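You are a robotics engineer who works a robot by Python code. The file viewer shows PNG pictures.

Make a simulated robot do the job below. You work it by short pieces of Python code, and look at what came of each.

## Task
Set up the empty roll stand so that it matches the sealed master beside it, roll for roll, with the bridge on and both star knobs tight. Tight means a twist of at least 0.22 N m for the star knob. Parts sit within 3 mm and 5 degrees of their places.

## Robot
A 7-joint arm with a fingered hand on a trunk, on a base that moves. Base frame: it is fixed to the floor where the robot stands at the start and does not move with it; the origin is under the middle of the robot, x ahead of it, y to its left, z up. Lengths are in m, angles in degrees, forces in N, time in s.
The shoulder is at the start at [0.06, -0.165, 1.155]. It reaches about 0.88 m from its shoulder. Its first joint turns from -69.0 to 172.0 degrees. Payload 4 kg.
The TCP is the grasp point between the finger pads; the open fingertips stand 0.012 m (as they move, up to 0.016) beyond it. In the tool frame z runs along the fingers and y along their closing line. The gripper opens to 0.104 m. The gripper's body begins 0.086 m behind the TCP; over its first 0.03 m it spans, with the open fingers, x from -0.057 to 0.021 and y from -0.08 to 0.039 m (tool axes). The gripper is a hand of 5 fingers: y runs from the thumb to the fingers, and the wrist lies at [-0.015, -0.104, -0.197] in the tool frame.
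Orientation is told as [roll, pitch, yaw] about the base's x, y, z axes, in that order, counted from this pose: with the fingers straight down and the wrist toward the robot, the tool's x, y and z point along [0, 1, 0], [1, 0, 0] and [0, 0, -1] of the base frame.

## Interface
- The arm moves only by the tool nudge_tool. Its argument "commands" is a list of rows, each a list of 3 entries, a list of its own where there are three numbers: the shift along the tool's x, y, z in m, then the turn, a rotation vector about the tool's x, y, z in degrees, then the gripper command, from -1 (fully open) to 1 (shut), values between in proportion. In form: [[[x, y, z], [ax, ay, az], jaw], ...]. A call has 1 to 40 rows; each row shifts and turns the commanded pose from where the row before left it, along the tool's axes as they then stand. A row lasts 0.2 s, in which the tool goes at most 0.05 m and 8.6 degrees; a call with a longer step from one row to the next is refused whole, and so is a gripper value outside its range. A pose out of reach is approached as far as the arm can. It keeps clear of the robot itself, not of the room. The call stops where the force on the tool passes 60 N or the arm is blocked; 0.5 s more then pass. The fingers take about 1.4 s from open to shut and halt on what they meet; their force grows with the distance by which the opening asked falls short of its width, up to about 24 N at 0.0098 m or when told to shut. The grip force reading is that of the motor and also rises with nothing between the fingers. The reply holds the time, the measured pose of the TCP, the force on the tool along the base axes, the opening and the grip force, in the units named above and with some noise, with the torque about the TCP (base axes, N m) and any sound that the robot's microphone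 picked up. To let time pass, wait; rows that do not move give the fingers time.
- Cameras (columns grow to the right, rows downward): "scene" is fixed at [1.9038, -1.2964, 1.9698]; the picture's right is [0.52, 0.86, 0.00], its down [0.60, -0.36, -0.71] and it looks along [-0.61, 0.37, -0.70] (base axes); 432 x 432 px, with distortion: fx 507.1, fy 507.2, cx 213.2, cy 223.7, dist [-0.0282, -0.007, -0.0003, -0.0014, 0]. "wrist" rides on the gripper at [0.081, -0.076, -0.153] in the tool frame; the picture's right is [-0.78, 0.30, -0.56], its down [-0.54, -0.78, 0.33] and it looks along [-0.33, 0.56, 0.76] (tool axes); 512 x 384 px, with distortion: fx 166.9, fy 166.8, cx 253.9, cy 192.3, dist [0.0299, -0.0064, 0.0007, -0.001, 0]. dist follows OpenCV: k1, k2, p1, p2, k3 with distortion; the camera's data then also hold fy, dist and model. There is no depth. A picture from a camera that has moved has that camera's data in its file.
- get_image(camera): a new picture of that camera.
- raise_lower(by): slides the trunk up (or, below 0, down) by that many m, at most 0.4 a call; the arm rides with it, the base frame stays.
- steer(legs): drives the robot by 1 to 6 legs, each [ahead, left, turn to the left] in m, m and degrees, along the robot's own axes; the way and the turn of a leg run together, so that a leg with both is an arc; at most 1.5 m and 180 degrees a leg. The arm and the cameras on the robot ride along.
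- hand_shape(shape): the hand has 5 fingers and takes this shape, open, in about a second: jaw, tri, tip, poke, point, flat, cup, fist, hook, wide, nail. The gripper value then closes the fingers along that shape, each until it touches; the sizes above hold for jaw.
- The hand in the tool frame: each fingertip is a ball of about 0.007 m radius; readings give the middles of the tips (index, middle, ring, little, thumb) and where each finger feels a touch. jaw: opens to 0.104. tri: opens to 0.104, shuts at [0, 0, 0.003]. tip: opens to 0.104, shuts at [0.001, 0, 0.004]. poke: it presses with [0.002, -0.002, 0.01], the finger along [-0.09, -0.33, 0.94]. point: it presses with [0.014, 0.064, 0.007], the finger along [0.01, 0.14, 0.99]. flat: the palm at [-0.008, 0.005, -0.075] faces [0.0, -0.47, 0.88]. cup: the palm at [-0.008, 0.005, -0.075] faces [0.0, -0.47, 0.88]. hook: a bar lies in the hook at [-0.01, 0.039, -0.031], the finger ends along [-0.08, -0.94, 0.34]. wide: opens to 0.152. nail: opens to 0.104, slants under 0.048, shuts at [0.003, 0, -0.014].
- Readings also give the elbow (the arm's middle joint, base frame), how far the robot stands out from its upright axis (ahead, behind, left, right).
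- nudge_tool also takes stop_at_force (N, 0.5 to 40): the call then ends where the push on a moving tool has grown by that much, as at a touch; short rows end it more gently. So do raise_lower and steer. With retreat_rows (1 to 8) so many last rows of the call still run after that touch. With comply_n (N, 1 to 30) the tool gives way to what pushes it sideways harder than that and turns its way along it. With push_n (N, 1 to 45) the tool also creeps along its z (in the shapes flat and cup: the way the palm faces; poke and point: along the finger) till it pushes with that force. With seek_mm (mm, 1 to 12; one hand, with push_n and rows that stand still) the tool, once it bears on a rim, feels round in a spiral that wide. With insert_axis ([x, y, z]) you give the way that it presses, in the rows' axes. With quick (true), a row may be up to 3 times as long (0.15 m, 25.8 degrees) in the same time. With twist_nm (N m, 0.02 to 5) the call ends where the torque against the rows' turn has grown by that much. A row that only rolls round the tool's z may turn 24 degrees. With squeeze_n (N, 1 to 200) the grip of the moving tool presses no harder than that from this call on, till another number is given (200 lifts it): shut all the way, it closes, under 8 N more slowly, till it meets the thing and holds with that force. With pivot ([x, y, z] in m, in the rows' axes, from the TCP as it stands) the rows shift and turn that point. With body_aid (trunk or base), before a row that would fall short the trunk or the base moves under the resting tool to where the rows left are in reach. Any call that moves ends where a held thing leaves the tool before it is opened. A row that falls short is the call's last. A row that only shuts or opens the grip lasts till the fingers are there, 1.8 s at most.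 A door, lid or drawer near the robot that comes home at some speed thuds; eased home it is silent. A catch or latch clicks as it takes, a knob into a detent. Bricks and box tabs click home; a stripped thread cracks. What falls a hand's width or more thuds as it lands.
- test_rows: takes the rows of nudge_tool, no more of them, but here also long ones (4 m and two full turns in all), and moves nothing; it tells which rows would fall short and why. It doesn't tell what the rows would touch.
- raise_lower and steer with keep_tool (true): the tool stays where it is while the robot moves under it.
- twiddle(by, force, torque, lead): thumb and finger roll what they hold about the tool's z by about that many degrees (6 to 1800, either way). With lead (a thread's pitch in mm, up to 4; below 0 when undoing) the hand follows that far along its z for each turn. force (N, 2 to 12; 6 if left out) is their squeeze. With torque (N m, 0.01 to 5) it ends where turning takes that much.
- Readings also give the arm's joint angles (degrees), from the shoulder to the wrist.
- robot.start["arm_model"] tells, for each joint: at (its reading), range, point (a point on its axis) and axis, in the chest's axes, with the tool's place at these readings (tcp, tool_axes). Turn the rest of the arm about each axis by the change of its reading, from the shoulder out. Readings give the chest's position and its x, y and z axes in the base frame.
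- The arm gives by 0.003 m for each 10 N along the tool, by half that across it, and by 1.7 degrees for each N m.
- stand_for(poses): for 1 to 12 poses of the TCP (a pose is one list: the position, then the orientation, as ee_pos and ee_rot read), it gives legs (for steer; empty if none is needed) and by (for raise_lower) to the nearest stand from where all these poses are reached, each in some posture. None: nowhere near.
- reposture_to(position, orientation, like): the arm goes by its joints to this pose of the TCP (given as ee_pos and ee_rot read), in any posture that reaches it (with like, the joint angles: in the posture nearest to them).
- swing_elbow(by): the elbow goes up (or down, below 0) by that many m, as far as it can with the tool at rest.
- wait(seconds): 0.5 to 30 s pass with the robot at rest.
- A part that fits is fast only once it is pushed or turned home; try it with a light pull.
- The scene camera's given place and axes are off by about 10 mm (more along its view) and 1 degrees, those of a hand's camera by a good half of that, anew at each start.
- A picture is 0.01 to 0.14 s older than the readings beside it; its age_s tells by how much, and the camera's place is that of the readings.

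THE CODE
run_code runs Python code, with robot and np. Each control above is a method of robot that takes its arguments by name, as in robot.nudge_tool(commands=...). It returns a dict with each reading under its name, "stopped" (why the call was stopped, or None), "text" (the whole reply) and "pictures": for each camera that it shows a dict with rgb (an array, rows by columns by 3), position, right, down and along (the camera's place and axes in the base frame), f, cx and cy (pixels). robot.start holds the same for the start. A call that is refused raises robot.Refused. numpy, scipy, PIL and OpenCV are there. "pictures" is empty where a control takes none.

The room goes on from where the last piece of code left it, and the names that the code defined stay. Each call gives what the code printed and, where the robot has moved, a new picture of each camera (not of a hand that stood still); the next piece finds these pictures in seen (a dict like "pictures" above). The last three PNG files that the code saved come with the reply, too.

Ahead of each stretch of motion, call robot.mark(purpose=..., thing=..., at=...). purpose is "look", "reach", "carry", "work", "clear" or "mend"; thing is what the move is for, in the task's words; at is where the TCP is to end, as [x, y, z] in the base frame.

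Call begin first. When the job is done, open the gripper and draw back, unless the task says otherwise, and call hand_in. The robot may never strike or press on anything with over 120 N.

Request:
begin()

```text
The code runs in /workdir/runs/start0.
clock: 0.0
ee_pos: [0.303, -0.4252, 1.0593]
ee_rot: [0.1, 0.1, 0.0]
wrist_force: [-0.5, 0.2, 0.4]
wrist_torque: [-0.02, 0.01, 0.0]
gripper_width: 0.1035
grasp_force: 0.1
shape: jaw
fingertips: [[0.0064, 0.0583, 0.0034], [-0.0107, 0.059, 0.0041], [-0.0276, 0.059, -0.0002], [-0.0432, 0.0577, -0.0181], [-0.0002, -0.059, 0.0012]]
joint angles: [-19.0, 58.3, 69.8, 129.0, 82.2, -108.0, 9.0]
elbow: [0.0148, -0.4644, 1.0]
trunk travel left (down, up): [-0.65, 0.26]
robot x, y, heading: [0.0019, 0.0004, 0.1]
stands out: [0.38, 0.24, 0.24, 0.535]
chest position: [0.0003, -0.0043, 1.1541]
chest axes: [[1.0, 0.0, -0.0005], [0.0, 1.0, 0.0039], [0.0005, -0.0039, 1.0]]
at 0 s; pictures: scene, wrist
```

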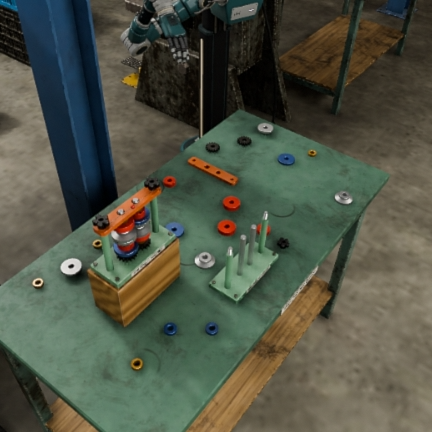

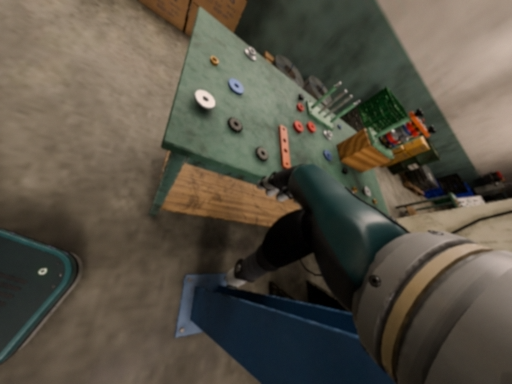

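```python
from PIL import Image
import cv2, json
s=robot.start
for k,v in s.items():
    if k not in('pictures','text'): print(k,v)
for c,p in s['pictures'].items():
    print(c,{k:v for k,v in p.items() if k!='rgb'})
def save(img,name,box=None,sc=3):
    im=Image.fromarray(img)
    if box: im=im.crop(box)
    im=im.resize((int(im.width*sc),int(im.height*sc)),Image.BICUBIC)
    im.save(name)
sc0=s['pictures']['scene']
save(sc0['rgb'],'a.png',(0,90,432,432),3)
save(sc0['rgb'],'b.png',(70,160,200,330),7)
save(s['pictures']['wrist']['rgb'],'c.png',(150,0,450,230),4)
```

```text
stopped None
clock 0.0
ee_pos [0.303, -0.4252, 1.0593]
ee_rot [0.1, 0.1, 0.0]
wrist_force [-0.5, 0.2, 0.4]
wrist_torque [-0.02, 0.01, 0.0]
gripper_width 0.1035
grasp_force 0.1
shape jaw
fingertips [[0.0064, 0.0583, 0.0034], [-0.0107, 0.059, 0.0041], [-0.0276, 0.059, -0.0002], [-0.0432, 0.0577, -0.0181], [-0.0002, -0.059, 0.0012]]
joint angles [-19.0, 58.3, 69.8, 129.0, 82.2, -108.0, 9.0]
elbow [0.0148, -0.4644, 1.0]
trunk travel left (down, up) [-0.65, 0.26]
robot x, y, heading [0.0019, 0.0004, 0.1]
stands out [0.38, 0.24, 0.24, 0.535]
chest position [0.0003, -0.0043, 1.1541]
chest axes [[1.0, 0.0, -0.0005], [0.0, 1.0, 0.0039], [0.0005, -0.0039, 1.0]]
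arm_model {'at': [-19.04, 58.27, 69.82, 128.99, 82.18, -108.02, 9.04], 'range': [[-66.0, 170.0], [-23.0, 147.0], [-147.0, 147.0], [2.0, 144.0], [-164.0, 164.0], [-115.0, 115.0], [-172.0, 172.0]], 'point': [[0.0595, -0.0905, 0.0003], [0.0595, -0.1605, 0.0006], [0.042, -0.2474, -0.0498], [0.0129, -0.4601, -0.1545], [0.0753, -0.4637, -0.0709], [0.198, -0.43, 0.1057], [0.2311, -0.4303, 0.0617]], 'axis': [[0.0, -1.0, 0.0039], [-0.9454, 0.0013, 0.3258], [-0.1713, -0.8525, -0.4939], [-0.7918, -0.1792, 0.5839], [0.5635, 0.1548, 0.8115], [0.1258, -0.9869, 0.1009], [0.6021, -0.0048, -0.7984]], 'slides': [False, False, False, False, False, False, False], 'tcp': [0.3025, -0.4162, -0.0916], 'tool_axes': [[-0.0004, 1.0, -0.0063], [1.0, 0.0004, 0.0004], [0.0004, -0.0063, -1.0]]}
scene {'position': array([ 1.9038, -1.2964,  1.9698]), 'right': array([0.5176, 0.8556, 0.    ]), 'down': array([ 0.6008, -0.3635, -0.7119]), 'along': array([-0.6091,  0.3685, -0.7023]), 'f': 507.1, 'cx': 213.2, 'cy': 223.7, 'fy': 507.2, 'dist': array([-0.0282, -0.007 , -0.0003, -0.0014,  0.    ]), 'model': 'radial', 'age_s': 0.056}
wrist {'position': array([ 0.2266, -0.3444,  1.2127]), 'right': array([ 0.2973, -0.7766,  0.5555]), 'down': array([-0.7762, -0.5353, -0.333 ]), 'along': array([ 0.556 , -0.3322, -0.762 ]), 'f': 166.9, 'cx': 253.9, 'cy': 192.3, 'fy': 166.8, 'dist': array([ 0.0299, -0.0064,  0.0007, -0.001 ,  0.    ]), 'model': 'radial', 'age_s': 0.021}
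at 0 s; pictures: a.png, b.png, c.png
```

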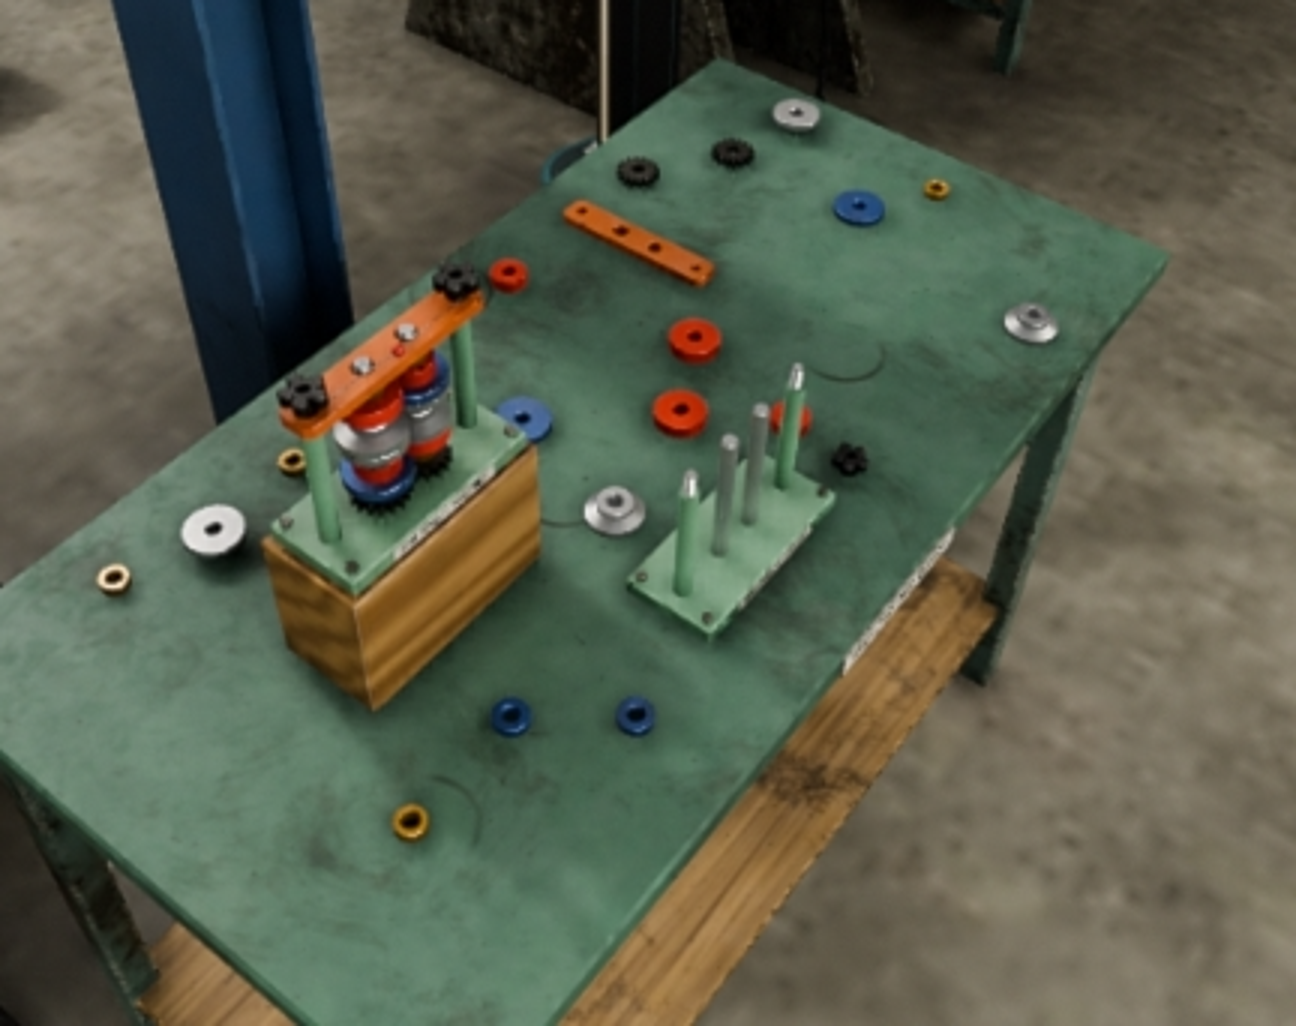

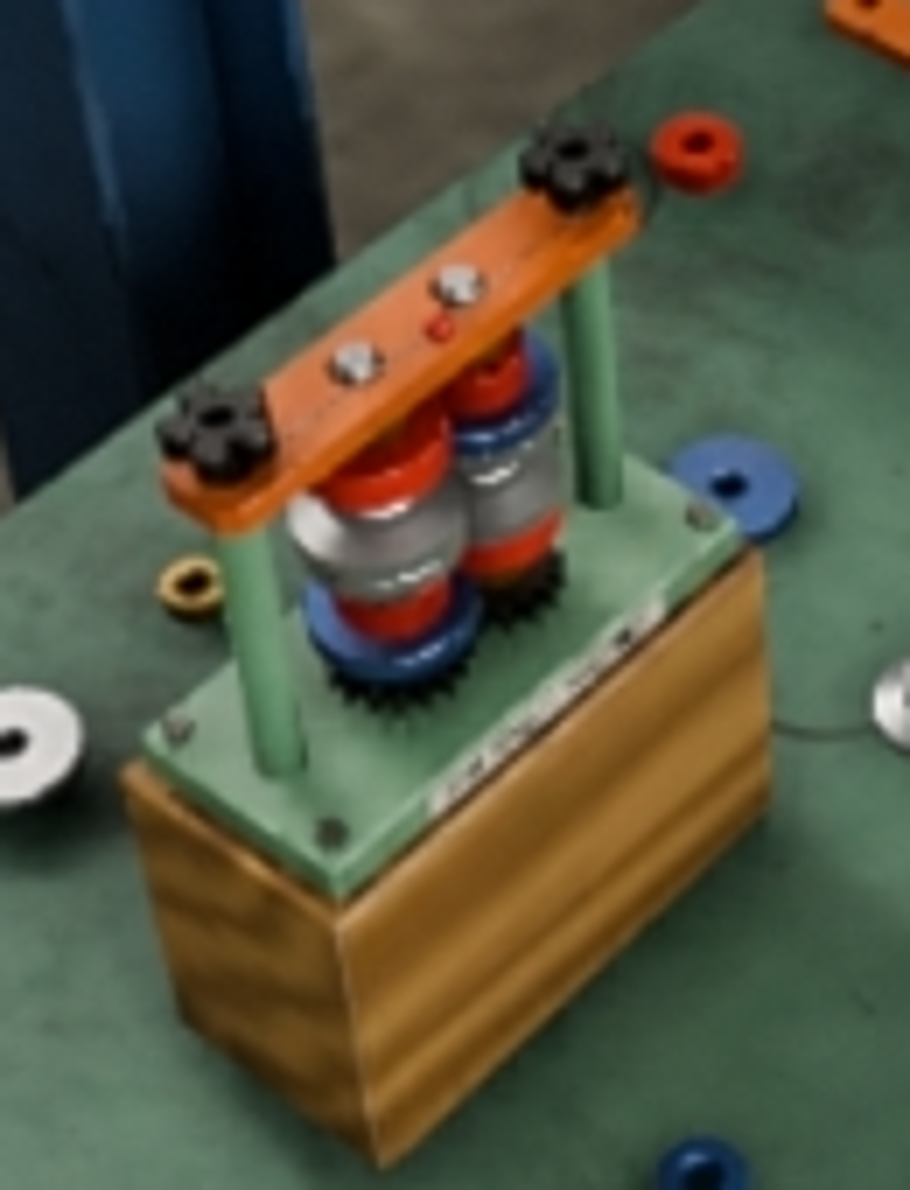

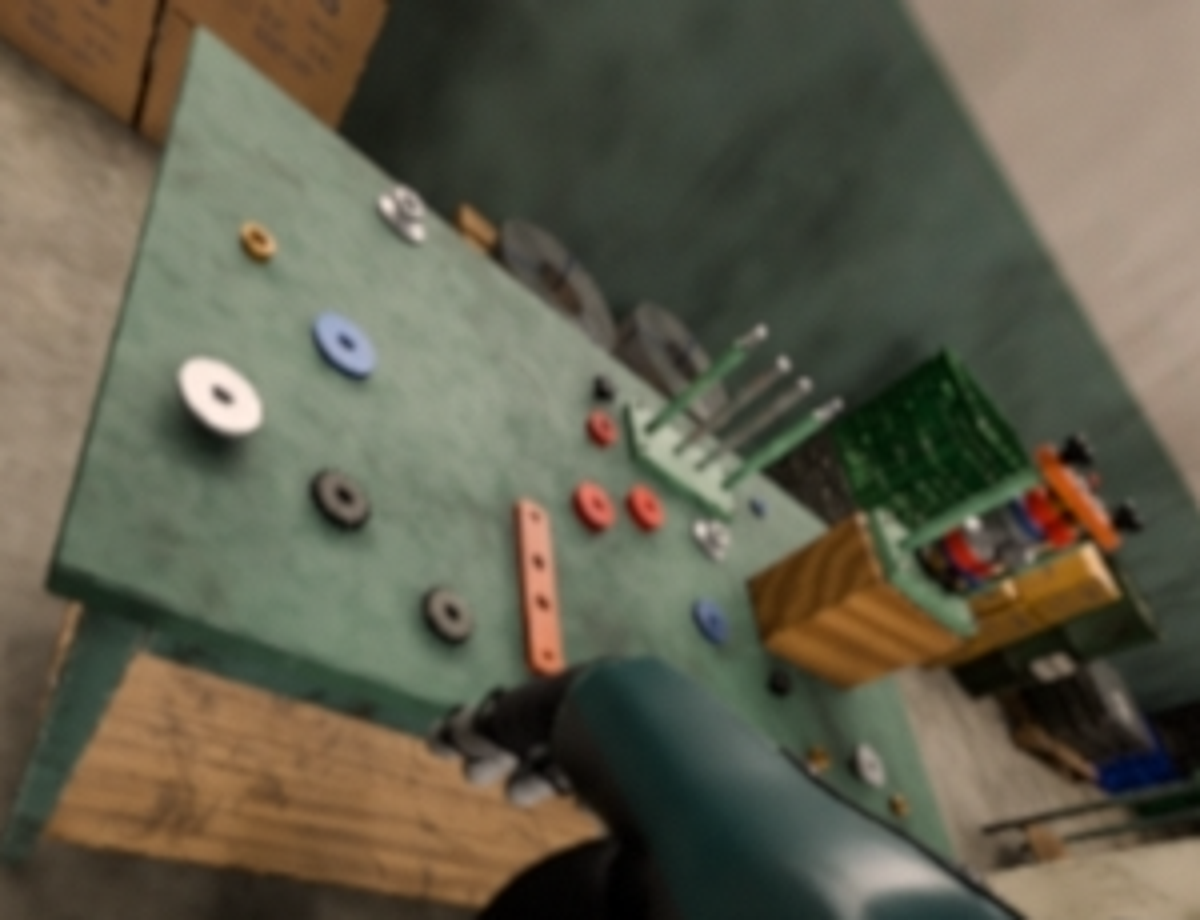

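```python
from scipy.spatial.transform import Rotation as Rot
np.set_printoptions(precision=4,suppress=True,linewidth=160)
def grab(cam,n=8):
    ps=[]
    for i in range(n):
        r=robot.get_image(camera=cam); ps.append(r['pictures'][cam])
    p=dict(ps[-1]); p['rgb']=np.clip(np.mean([q['rgb'].astype(float) for q in ps],0)+.5,0,255).astype(np.uint8)
    p['f32']=np.mean([q['rgb'].astype(np.float32) for q in ps],0)
    for k in('position','right','down','along'): p[k]=np.mean([q[k] for q in ps],0)
    return p
def KD(p): return np.array([[p['f'],0,p['cx']],[0,p['fy'],p['cy']],[0,0,1.]]),np.array(p['dist'],float)
def Rc(p):
    M=np.array([p['right'],p['down'],p['along']]).T
    U,_,V=np.linalg.svd(M); return U@V
def ray(p,u,v):
    K,D=KD(p); x=cv2.undistortPointsIter(np.array([[[u,v]]],float),K,D,None,None,(3,50,1e-9))[0,0]
    d=Rc(p)@np.array([x[0],x[1],1]); return d/np.linalg.norm(d)
def proj(p,X):
    K,D=KD(p); X=np.atleast_2d(np.array(X,float)); Y=(X-p['position'])@Rc(p)
    return cv2.projectPoints(Y,np.zeros(3),np.zeros(3),K,D)[0][:,0]
def onz(p,u,v,z):
    d=ray(p,u,v); return p['position']+d*(z-p['position'][2])/d[2]
def tri(obs):
    A=np.zeros((3,3));b=np.zeros(3)
    for p,u,v in obs:
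        d=ray(p,u,v);M=np.eye(3)-np.outer(d,d);A+=M;b+=M@p['position']
    X=np.linalg.solve(A,b); return X,[np.round(proj(p,X)[0]-[u,v],1) for p,u,v in obs]
r=robot.get_image(camera='scene'); print({k:v for k,v in r.items() if k!='pictures'})
S0=grab('scene',16); W0=grab('wrist',16)
save(S0['rgb'],'a.png',(85,170,175,280),11)
save(W0['rgb'],'b.png',(350,90,450,190),11)
save(S0['rgb'],'c.png',(150,110,370,310),6)
r=robot.get_image(camera='wrist'); print(r['text'])
```

```text
{'stopped': None, 'text': 'taken', 'taken': ''}
taken
at 0 s; pictures: a.png, b.png, c.png
```

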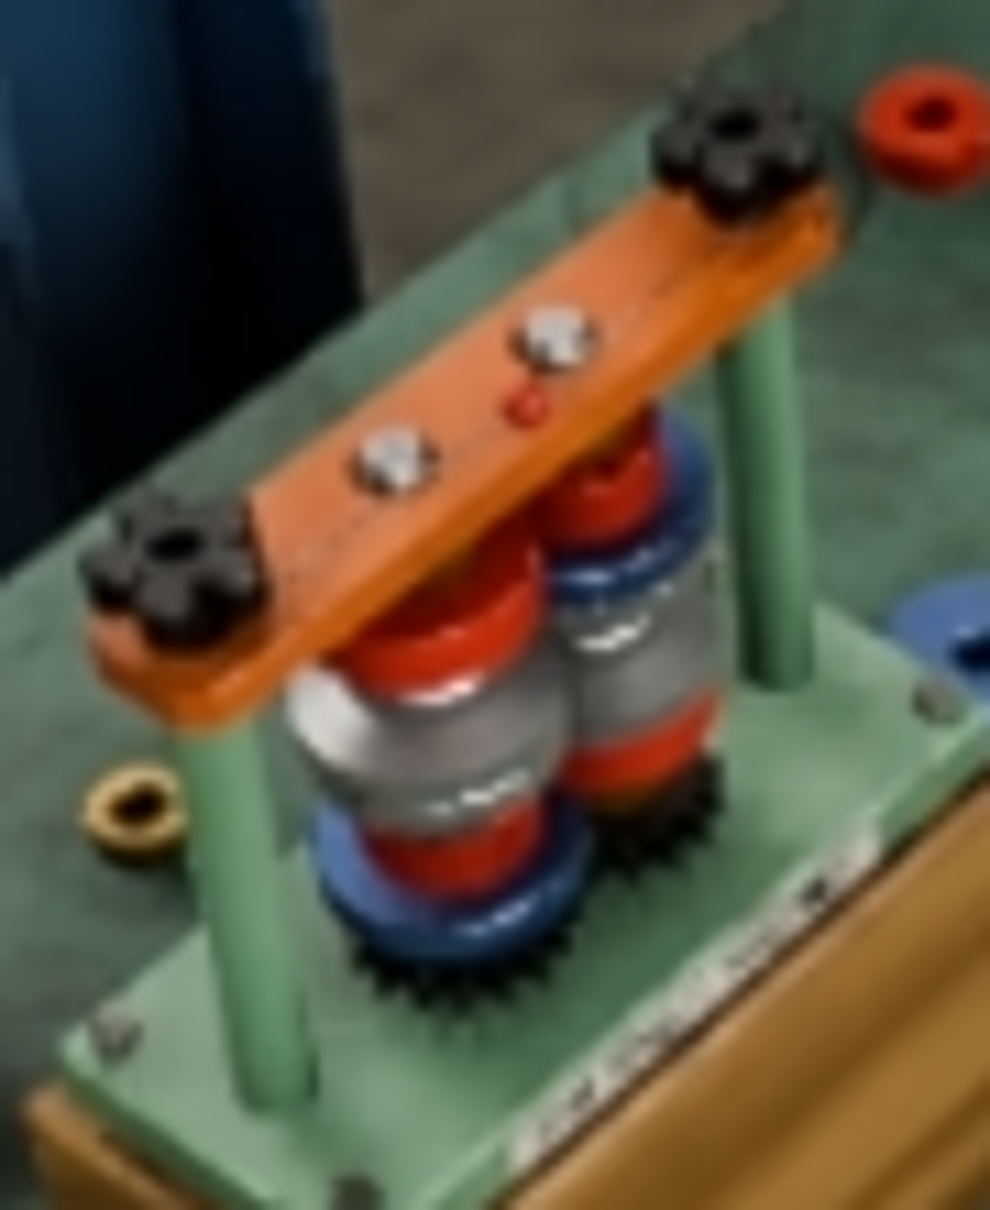

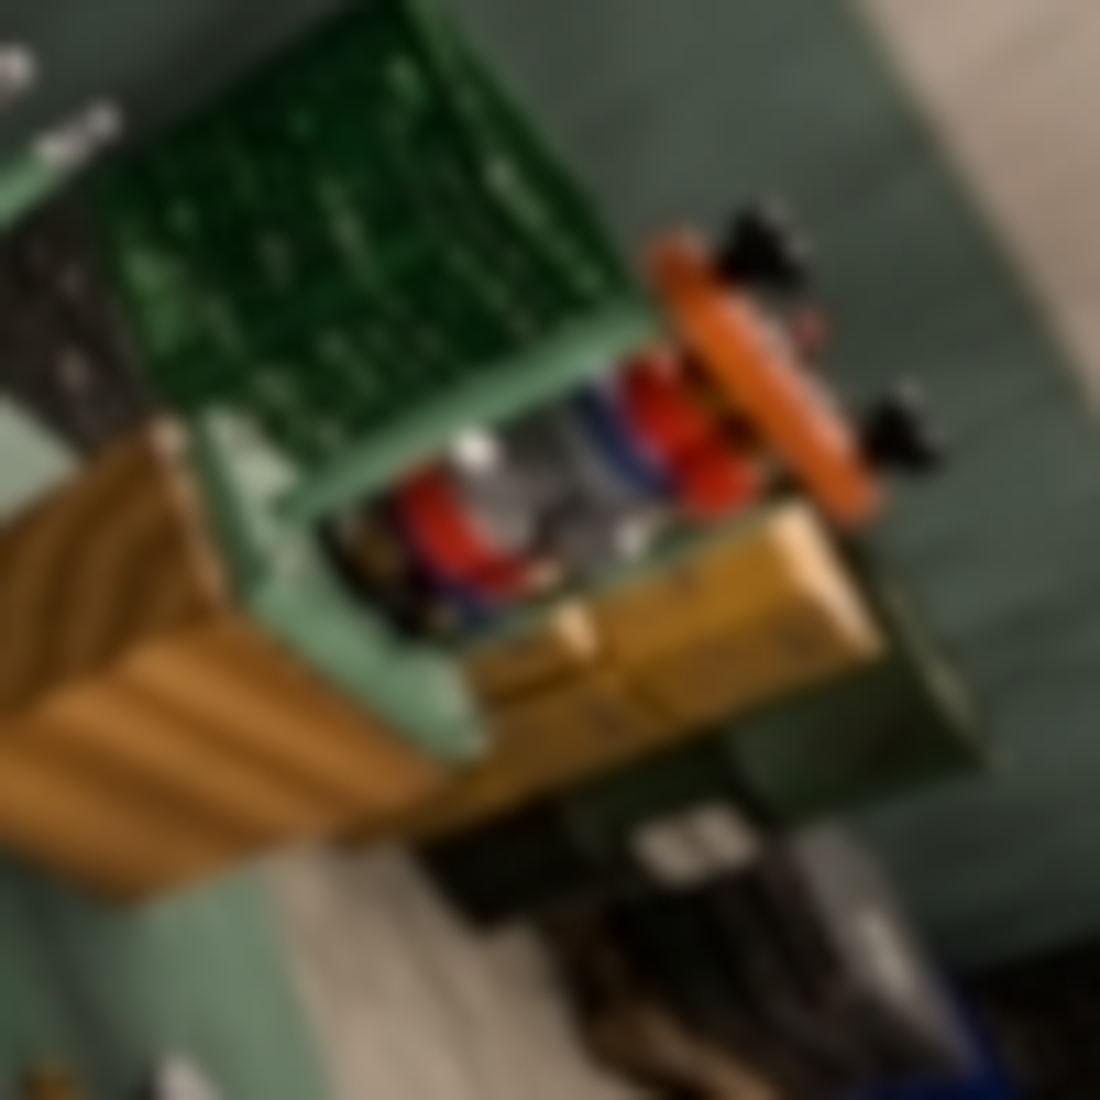

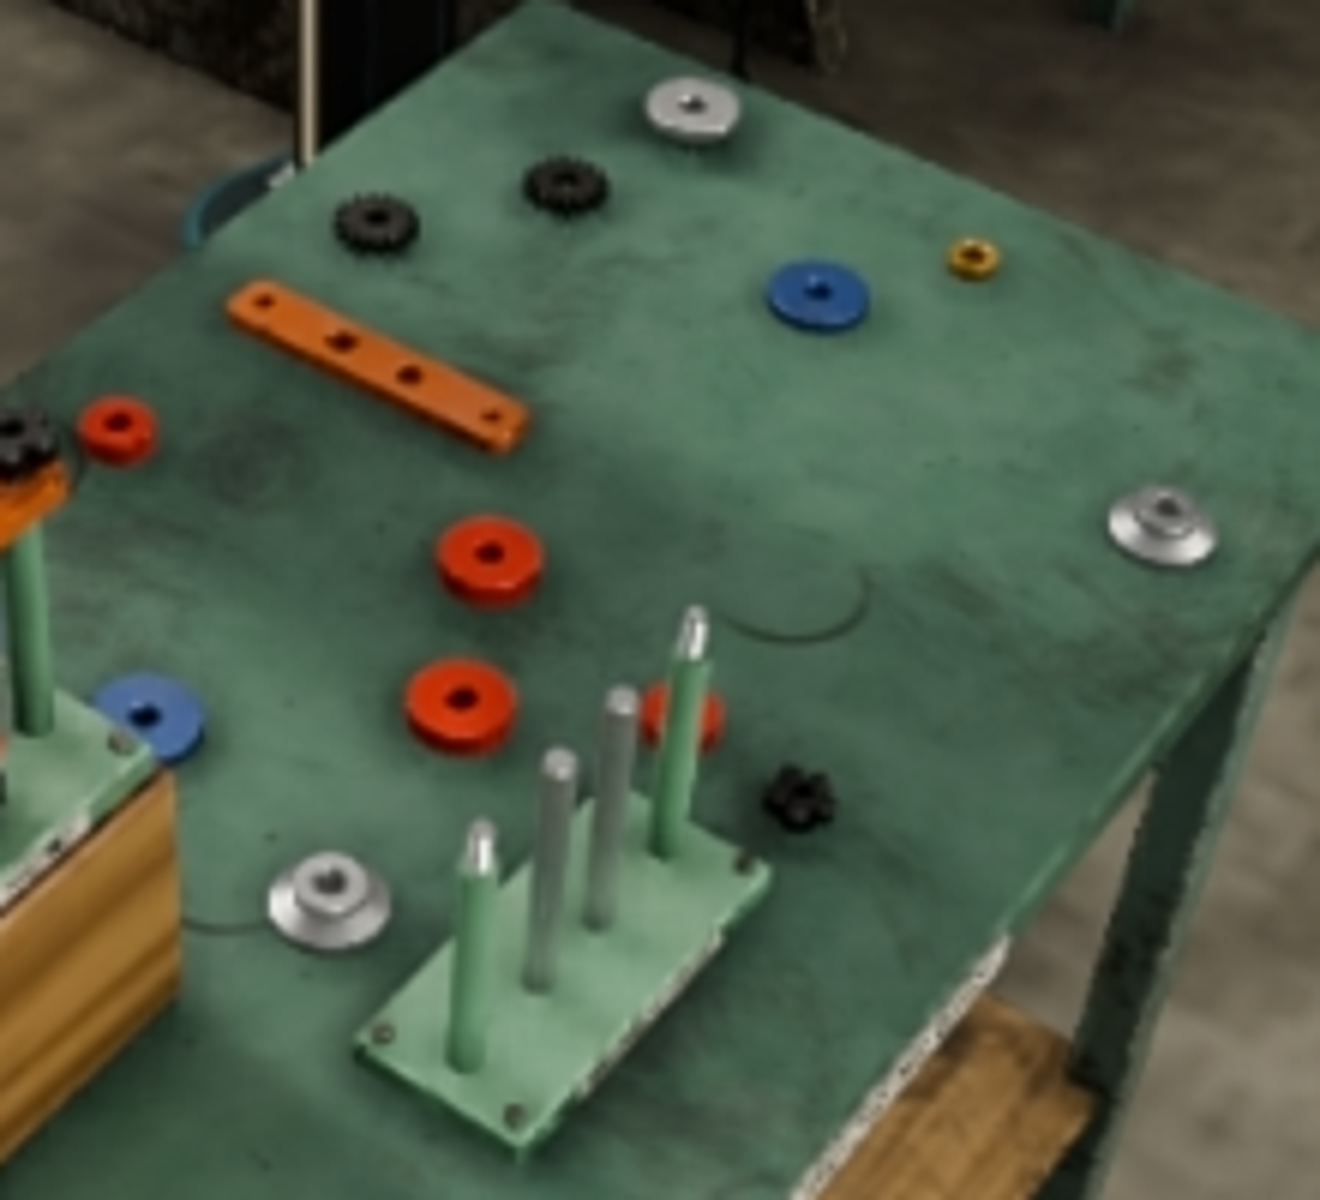

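```python
def px(X,Y,box,sc): return (box[0]+(X+.5)/sc-.5, box[1]+(Y+.5)/sc-.5)
sa=lambda X,Y:px(X,Y,(0,90),3)
sb=lambda X,Y:px(X,Y,(150,110),6)
wa=lambda X,Y:px(X,Y,(150,0),4)
pairs={'coneA':(sb(692,104),wa(222,395)),'gear1':(sb(566,181),wa(342,495)),'gear2':(sb(376,219),wa(449,612)),
'blue1':(sb(818,291),wa(346,342)),'brass1':(sb(973,255),wa(258,240)),'coneB':(sb(1165,507),wa(408,207)),
'redL1':(sb(490,552),wa(595,505)),'redL2':(sb(462,698),wa(647,506)),'coneC':(sb(331,881),wa(716,536)),'blue2':(sb(146,714),wa(711,620)),
'knob1':(sb(800,792),wa(603,386)),'redS1':(sb(682,712),wa(602,427)),
'br_a':(sb(264,301),wa(548,655)),'br_b':(sb(342,341),wa(543,602)),'br_c':(sb(409,374),wa(538,561)),'br_d':(sb(491,414),wa(533,515)),
'post1':(sb(695,612),wa(761,329)),'sh1':(sb(621,698),wa(784,362)),'sh2':(sb(559,762),wa(806,382)),'post2':(sb(482,826),wa(837,403)),
'corner':(sa(720,58),wa(52,562)),'corner2':(sa(1168,255),wa(198,27)),
'coneD':(sa(213,528),wa(870,764)),'brass2':(sa(292,459),wa(818,760)),'brass3':(sa(114,577),wa(898,803)),
'mk1':(sa(456,277),px(765,225,(350,90),11)),'mk2':(sa(304,393),px(905,420,(350,90),11)),'blueS':(sa(635,714),wa(757,507))}
for k,(a,b) in pairs.items():
    X,e=tri([(S0,*a),(W0,*b)]); print(k,X,e)
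```

```text
coneA [ 0.6149 -0.2732  0.8864] [array([ 3.1, -2. ]), array([2.4, 5.8])]
gear1 [ 0.6301 -0.3725  0.8724] [array([ 4.5, -1.9]), array([2.7, 6.2])]
gear2 [ 0.6076 -0.4901  0.8698] [array([ 6.1, -1.1]), array([3.5, 6.5])]
blue1 [ 0.792  -0.3053  0.8664] [array([ 3.2, -2. ]), array([1.4, 4.6])]
brass1 [ 0.8126 -0.208   0.8678] [array([ 2.2, -1.8]), array([1.2, 4. ])]
coneB [ 1.05   -0.2666  0.8686] [array([ 2.1, -1.7]), array([0.5, 2.8])]
redL1 [ 0.8923 -0.5943  0.8644] [array([ 5.7, -1.2]), array([1.8, 4.1])]
redL2 [ 0.9791 -0.6666  0.8626] [array([ 6., -1.]), array([1.7, 3.7])]
coneC [ 1.0563 -0.7901  0.8637] [array([ 6.6, -0.4]), array([1.9, 3.2])]
blue2 [ 0.9081 -0.8088  0.8574] [array([7.5, 0.4]), array([2.9, 3.9])]
knob1 [ 1.1175 -0.5576  0.8609] [array([ 4.8, -1.9]), array([0.9, 3.3])]
redS1 [ 1.0407 -0.5746  0.8602] [array([ 5. , -1.7]), array([1.2, 3.5])]
br_a [ 0.6475 -0.5906  0.8691] [array([ 6.5, -0.3]), array([3.6, 5.7])]
br_b [ 0.6999 -0.5694  0.8679] [array([ 6.3, -0.8]), array([3. , 5.4])]
br_c [ 0.7427 -0.551   0.8666] [array([ 6. , -1.1]), array([2.6, 5.2])]
br_d [ 0.7942 -0.5294  0.8654] [array([ 5.7, -1.5]), array([2.2, 5. ])]
post1 [ 1.1112 -0.6333  1.0159] [array([ 4.8, -1.7]), array([0.7, 3.5])]
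sh1 [ 1.1356 -0.6892  1.0087] [array([ 5.3, -1.5]), array([0.9, 3.3])]
sh2 [ 1.1559 -0.7345  1.0089] [array([ 5.9, -1.3]), array([1.1, 3.4])]
post2 [ 1.177  -0.7888  1.0158] [array([ 5.9, -1. ]), array([1.2, 3. ])]
corner [ 0.4429 -0.2706  0.8725] [array([ 3.7, -1.9]), array([4.8, 7.6])]
corner2 [ 1.0371 -0.0412  0.8483] [array([ 1.6, -1.7]), array([0.8, 3.3])]
coneD [ 0.911  -1.1389  0.871 ] [array([8.7, 3.4]), array([4.4, 3.2])]
brass2 [ 0.8515 -1.0374  0.8576] [array([8.3, 2.9]), array([4.3, 3.6])]
brass3 [ 0.9129 -1.2369  0.8592] [array([9.2, 4.2]), array([4.8, 3.2])]
mk1 [ 1.0319 -0.9168  1.1754] [array([9.3, 1.9]), array([4.7, 3.9])]
mk2 [ 1.1001 -1.0772  1.1778] [array([9.4, 3.6]), array([5.1, 2.7])]
blueS [ 1.2669 -0.895   0.8474] [array([ 7.1, -0.5]), array([1.5, 2.6])]
at 0 s; pictures: none, as the robot has not moved
```

```python
def ortho(p,z,x0,x1,y0,y1,res):
    xs=np.arange(x0,x1,res); ys=np.arange(y1,y0,-res)
    X,Y=np.meshgrid(xs,ys); P=np.stack([X,Y,np.full_like(X,z)],-1).reshape(-1,3)
    C=(P-p['position'])@Rc(p); ok=(C[:,2]>0.02)&(np.hypot(C[:,0],C[:,1])<2.1*C[:,2])
    uv=proj(p,P); uv[~ok]=-100
    uv=uv.reshape(X.shape+(2,)).astype(np.float32)
    return cv2.remap(p['rgb'],uv[...,0],uv[...,1],cv2.INTER_CUBIC)
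def grid(im,x0,x1,y0,y1,res,st=0.5):
    im=im.copy()
    for x in np.arange(np.ceil(x0/st)*st,x1,st):
        u=int(round((x-x0)/res)); cv2.line(im,(u,0),(u,im.shape[0]),(255,255,0),1); cv2.putText(im,'%.2f'%x,(u+2,12),0,.4,(255,255,255))
    for y in np.arange(np.ceil(y0/st)*st,y1,st):
        v=int(round((y1-y)/res)); cv2.line(im,(0,v),(im.shape[1],v),(255,255,0),1); cv2.putText(im,'%.2f'%y,(2,v-2),0,.4,(255,255,255))
    return im
B=(-1,3.5,-2.5,2,0.005)
Image.fromarray(grid(ortho(W0,0,*B),*B)).save('a.png')
Image.fromarray(grid(ortho(S0,0,*B),*B)).save('b.png')
save(W0['rgb'],'c.png',None,2.5)
```

```text
at 0 s; pictures: a.png, b.png, c.png
```

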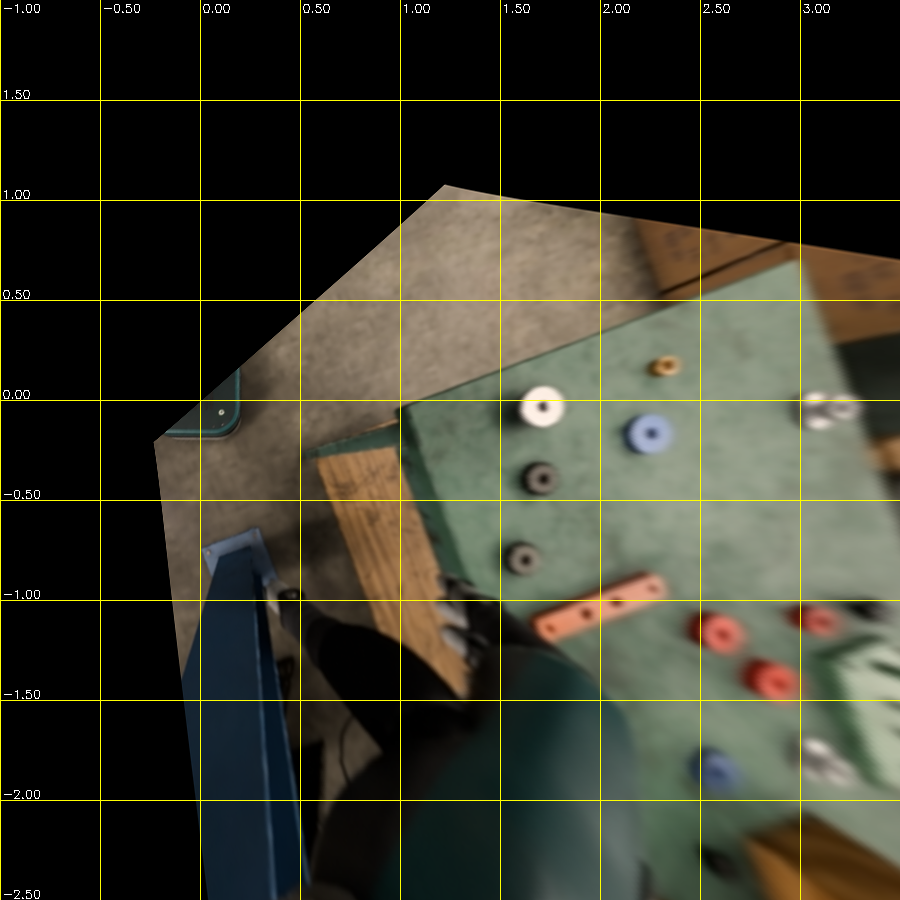

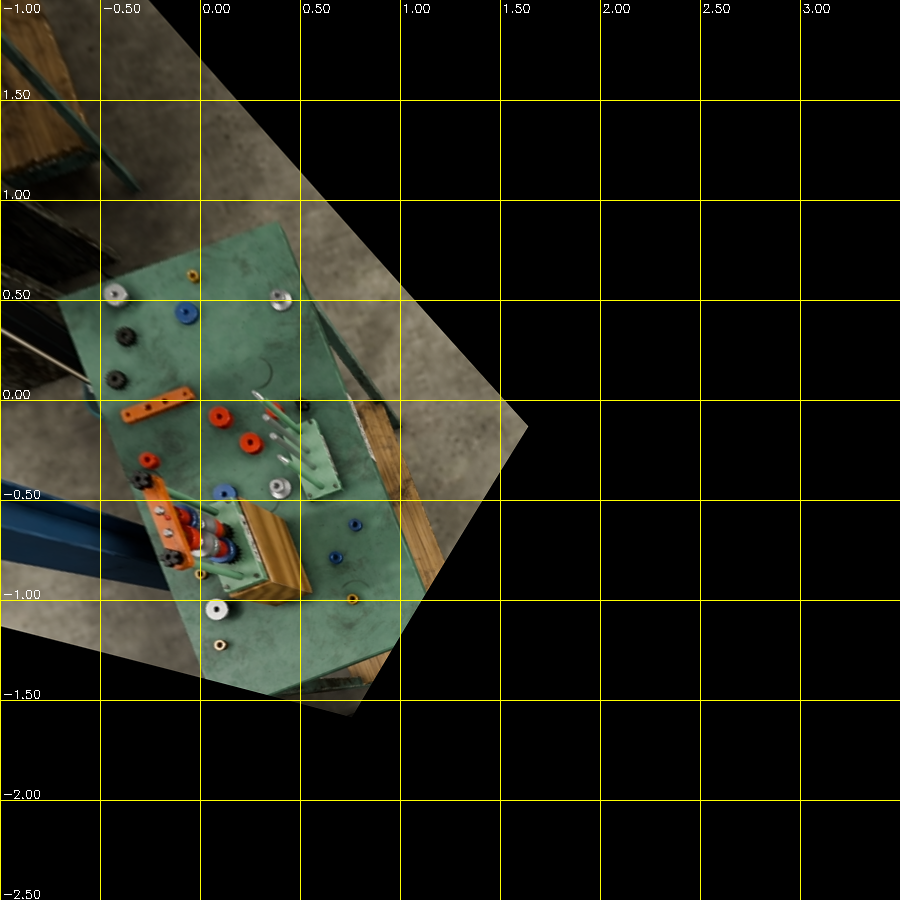

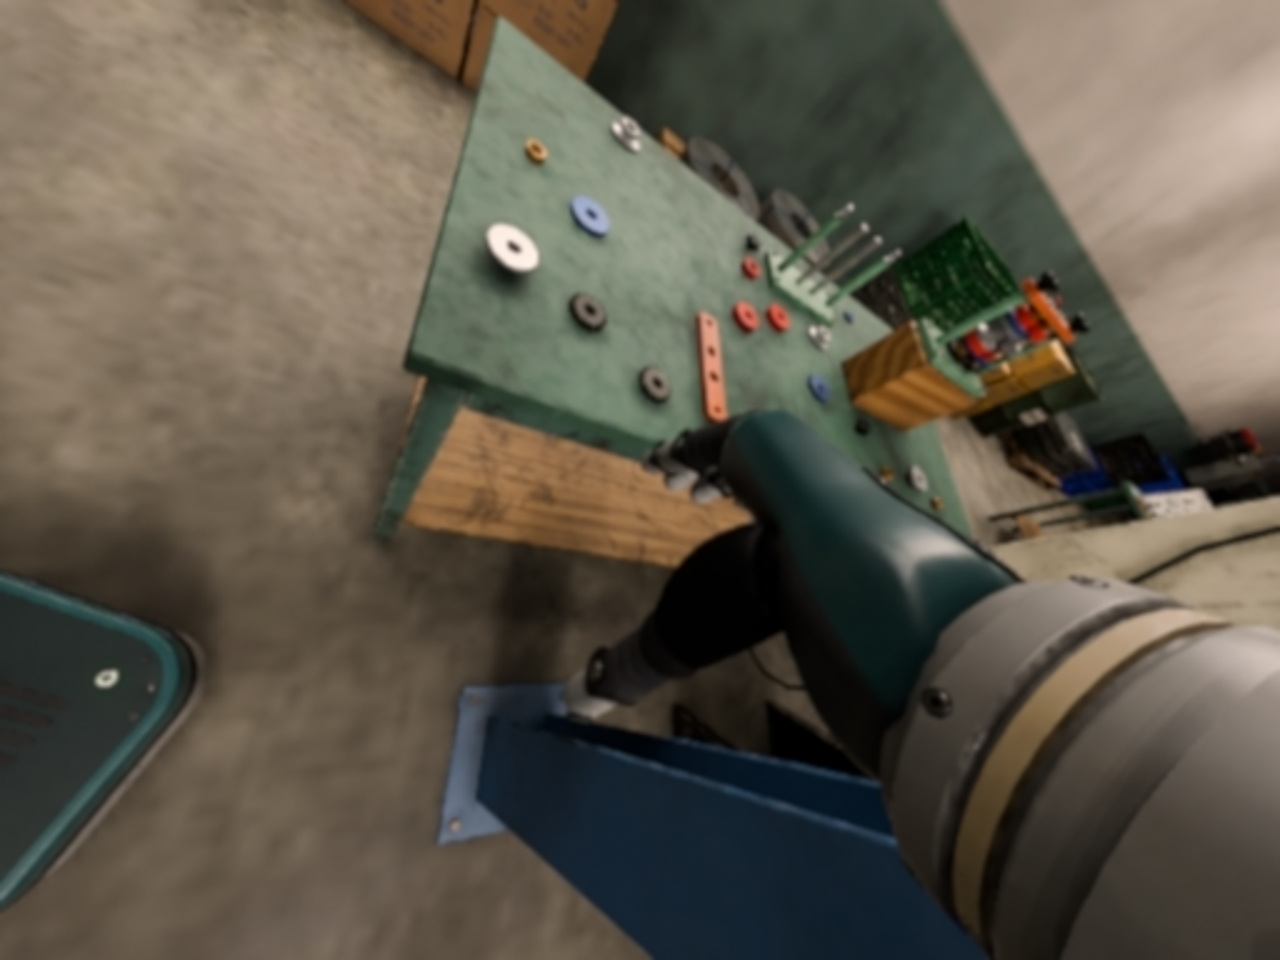

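```python
save(S0['rgb'],'a.png',(100,0,300,130),6)
B=(0.3,1.7,-1.6,0.1,0.0015)
Image.fromarray(grid(ortho(S0,0.85,*B),*B,st=0.2)).save('b.png')
save(S0['rgb'],'c.png',None,2.5)
```

```text
at 0 s; pictures: a.png, b.png, c.png
```

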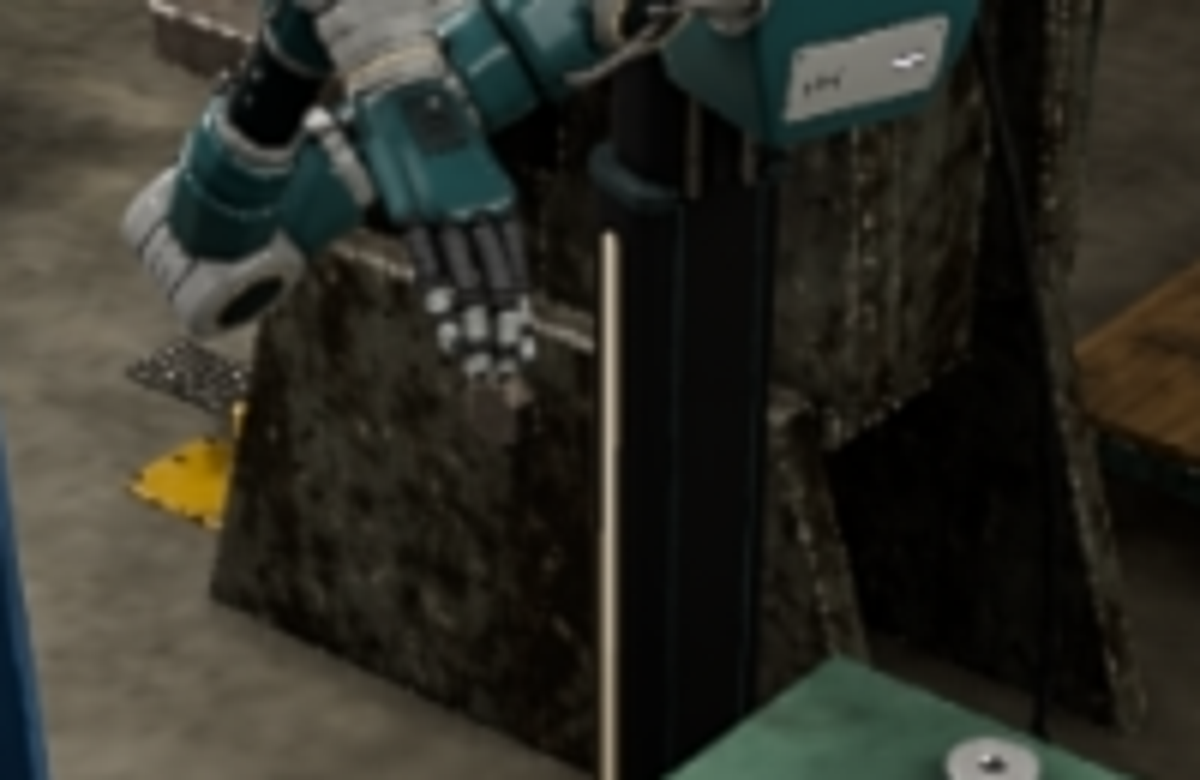

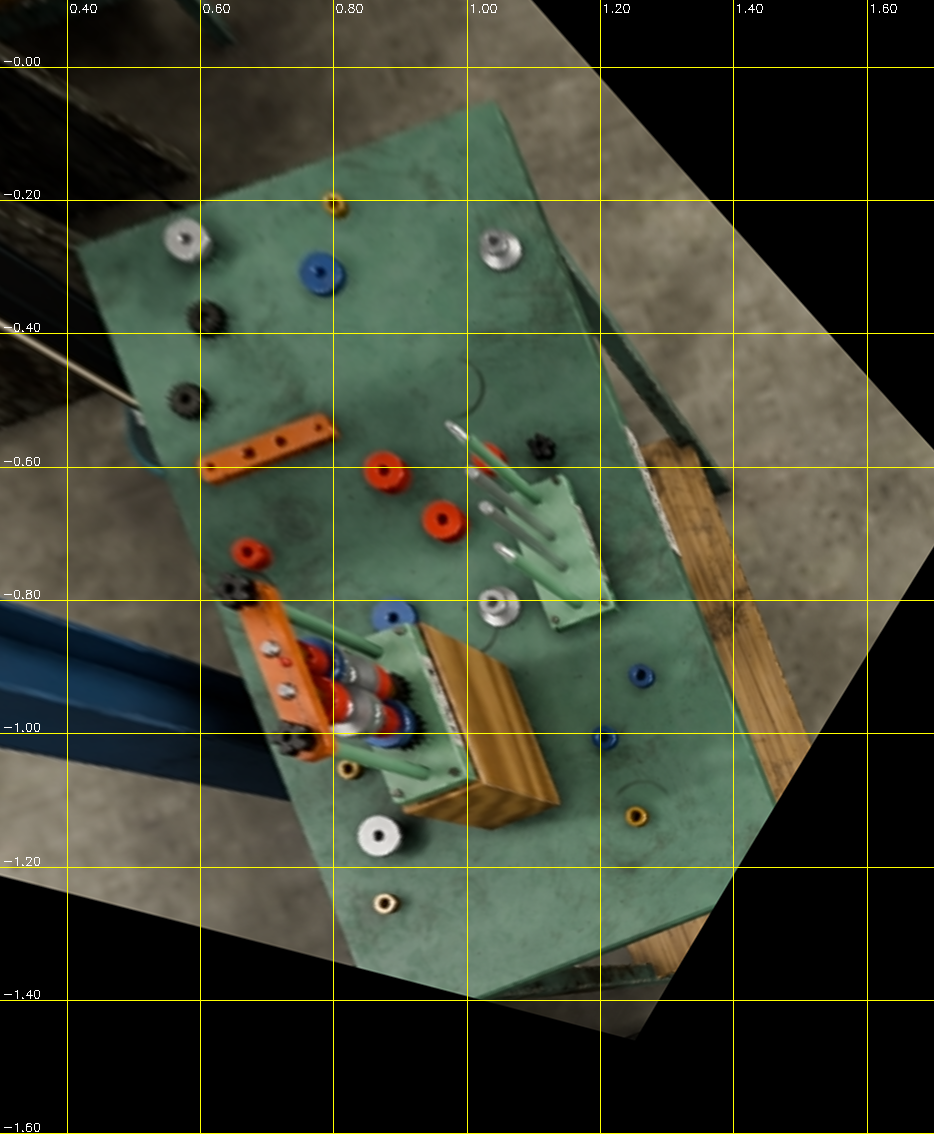

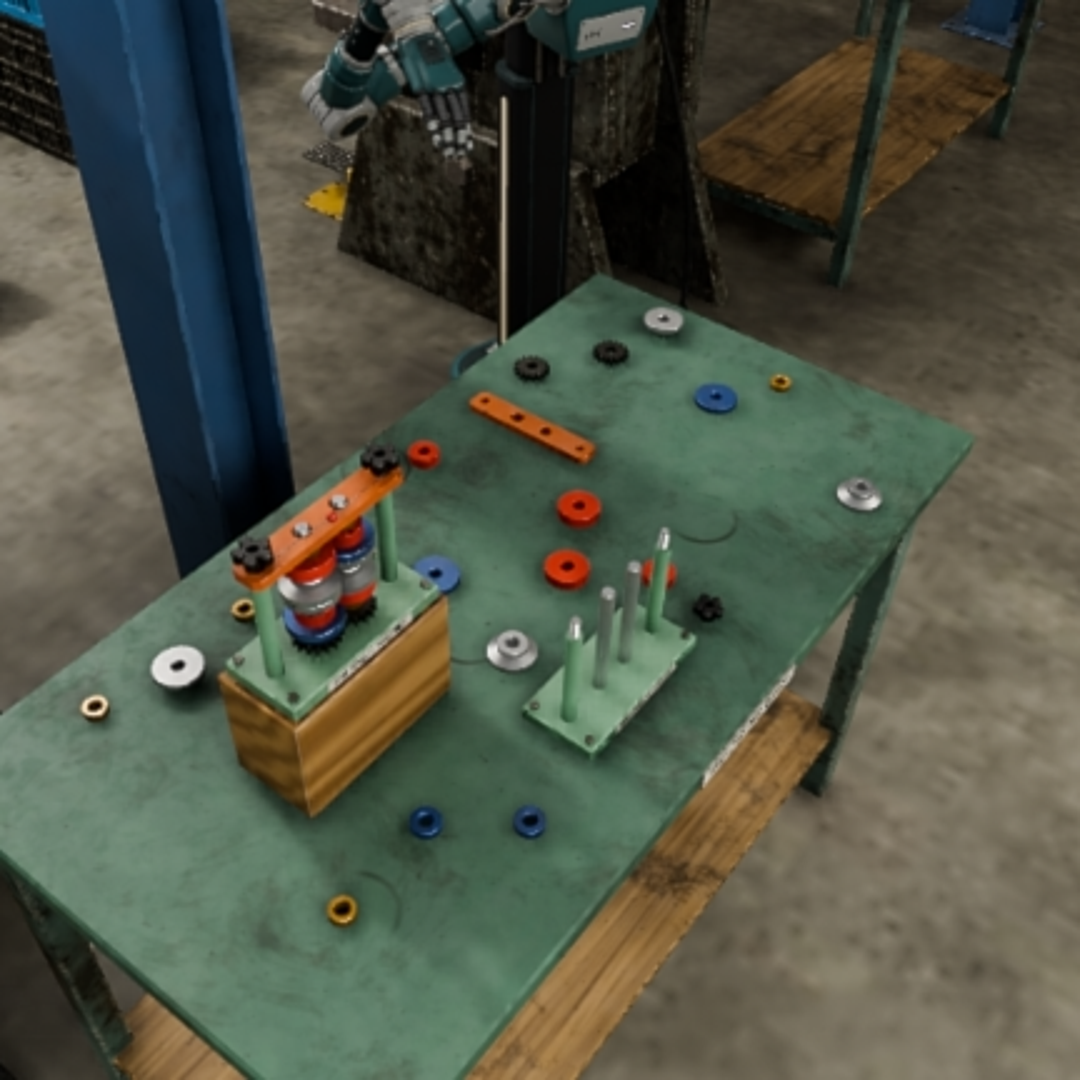

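```python
def circ(c,r,n=48):
    t=np.linspace(0,2*np.pi,n); return np.array(c)+np.stack([r*np.cos(t),r*np.sin(t),0*t],1)
def overlay(p,box,sc,polys,name,gamma=1.0,pts=None):
    img=p['rgb'] if gamma==1 else (255*(p.get('f32',p['rgb'])/255.)**gamma).astype(np.uint8)
    im=Image.fromarray(img).crop(box); im=np.array(im.resize((int(im.width*sc),int(im.height*sc)),Image.BICUBIC))
    for P in polys:
        col=(255,255,0)
        if isinstance(P,tuple): P,col=P
        uv=(proj(p,P)-np.array(box[:2])+.5)*sc-.5
        if len(uv)==1: cv2.drawMarker(im,tuple(int(round(a)) for a in uv[0]),col,cv2.MARKER_CROSS,9,1)
        else: cv2.polylines(im,[np.round(uv*8).astype(np.int32)],False,col,1,cv2.LINE_AA,3)
    if name: Image.fromarray(im).save(name)
    return im
m=lambda X,Y:px(X,Y,(85,170),11)
# vertical heights from the scene camera alone
def height(p,foot,top):
    F=np.array(foot); d=ray(p,*top); o=p['position']
    t=np.dot(F[:2]-o[:2],d[:2])/np.dot(d[:2],d[:2]); return o+t*d
zt=0.85
blk=onz(S0,*sa(373,709),zt); print('block foot',blk, height(S0,blk,sa(361,600)))
zp=height(S0,blk,sa(361,600))[2]+0.012
pl=onz(S0,*m(278,1082),zp); pr=onz(S0,*m(778,665),zp); print(pl,pr,np.linalg.norm(pl-pr))
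print(height(S0,pl,m(178,545)),height(S0,pr,m(738,125)))
a=onz(S0,*sb(465,1060),zt+.012);b=onz(S0,*sb(668,847),zt+.012);c=onz(S0,*sb(540,984),zt+.012);d=onz(S0,*sb(599,921),zt+.012)
print(a,c,d,b,np.linalg.norm(a-b),np.linalg.norm(c-d))
print(height(S0,a,sb(482,826)),height(S0,c,sb(559,762)),height(S0,d,sb(621,698)),height(S0,b,sb(695,612)))
mid=(pl+pr)/2;u=(pl-pr)/np.linalg.norm(pl-pr)
polys=[]
for sgn in(1,-1):
    c0=mid+sgn*u*np.linalg.norm(c-d)/2
    polys+=[circ(c0,0.028),(circ(c0+[0,0,.012],0.028),(0,255,255))]
overlay(S0,(85,170,175,280),11,polys,'a.png',0.6)
g=onz(S0,*sb(376,219),zt+.012);g1=onz(S0,*sb(566,181),zt+.012)
overlay(S0,(195,125,260,165),16,[circ(g,.028),circ(g1,.028)],'b.png',0.6)
overlay(W0,(220,110,280,170),16,[],'c.png',0.6)
```

```text
block foot [ 1.1377 -1.1053  0.85  ] [ 1.14   -1.0965  1.    ]
[ 1.0739 -1.0931  1.012 ] [ 1.0138 -0.9378  1.012 ] 0.16655697571514413
[ 1.0748 -1.0896  1.179 ] [ 1.0155 -0.9334  1.1804]
[ 1.1736 -0.8097  0.862 ] [ 1.1536 -0.7552  0.862 ] [ 1.1355 -0.7094  0.862 ] [ 1.1132 -0.6534  0.862 ] 0.16762676535335916 0.049269032394456444
[ 1.1759 -0.8063  1.0211] [ 1.1552 -0.753   1.0131] [ 1.1368 -0.7077  1.0135] [ 1.1143 -0.652   1.0209]
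at 0 s; pictures: a.png, b.png, c.png
```

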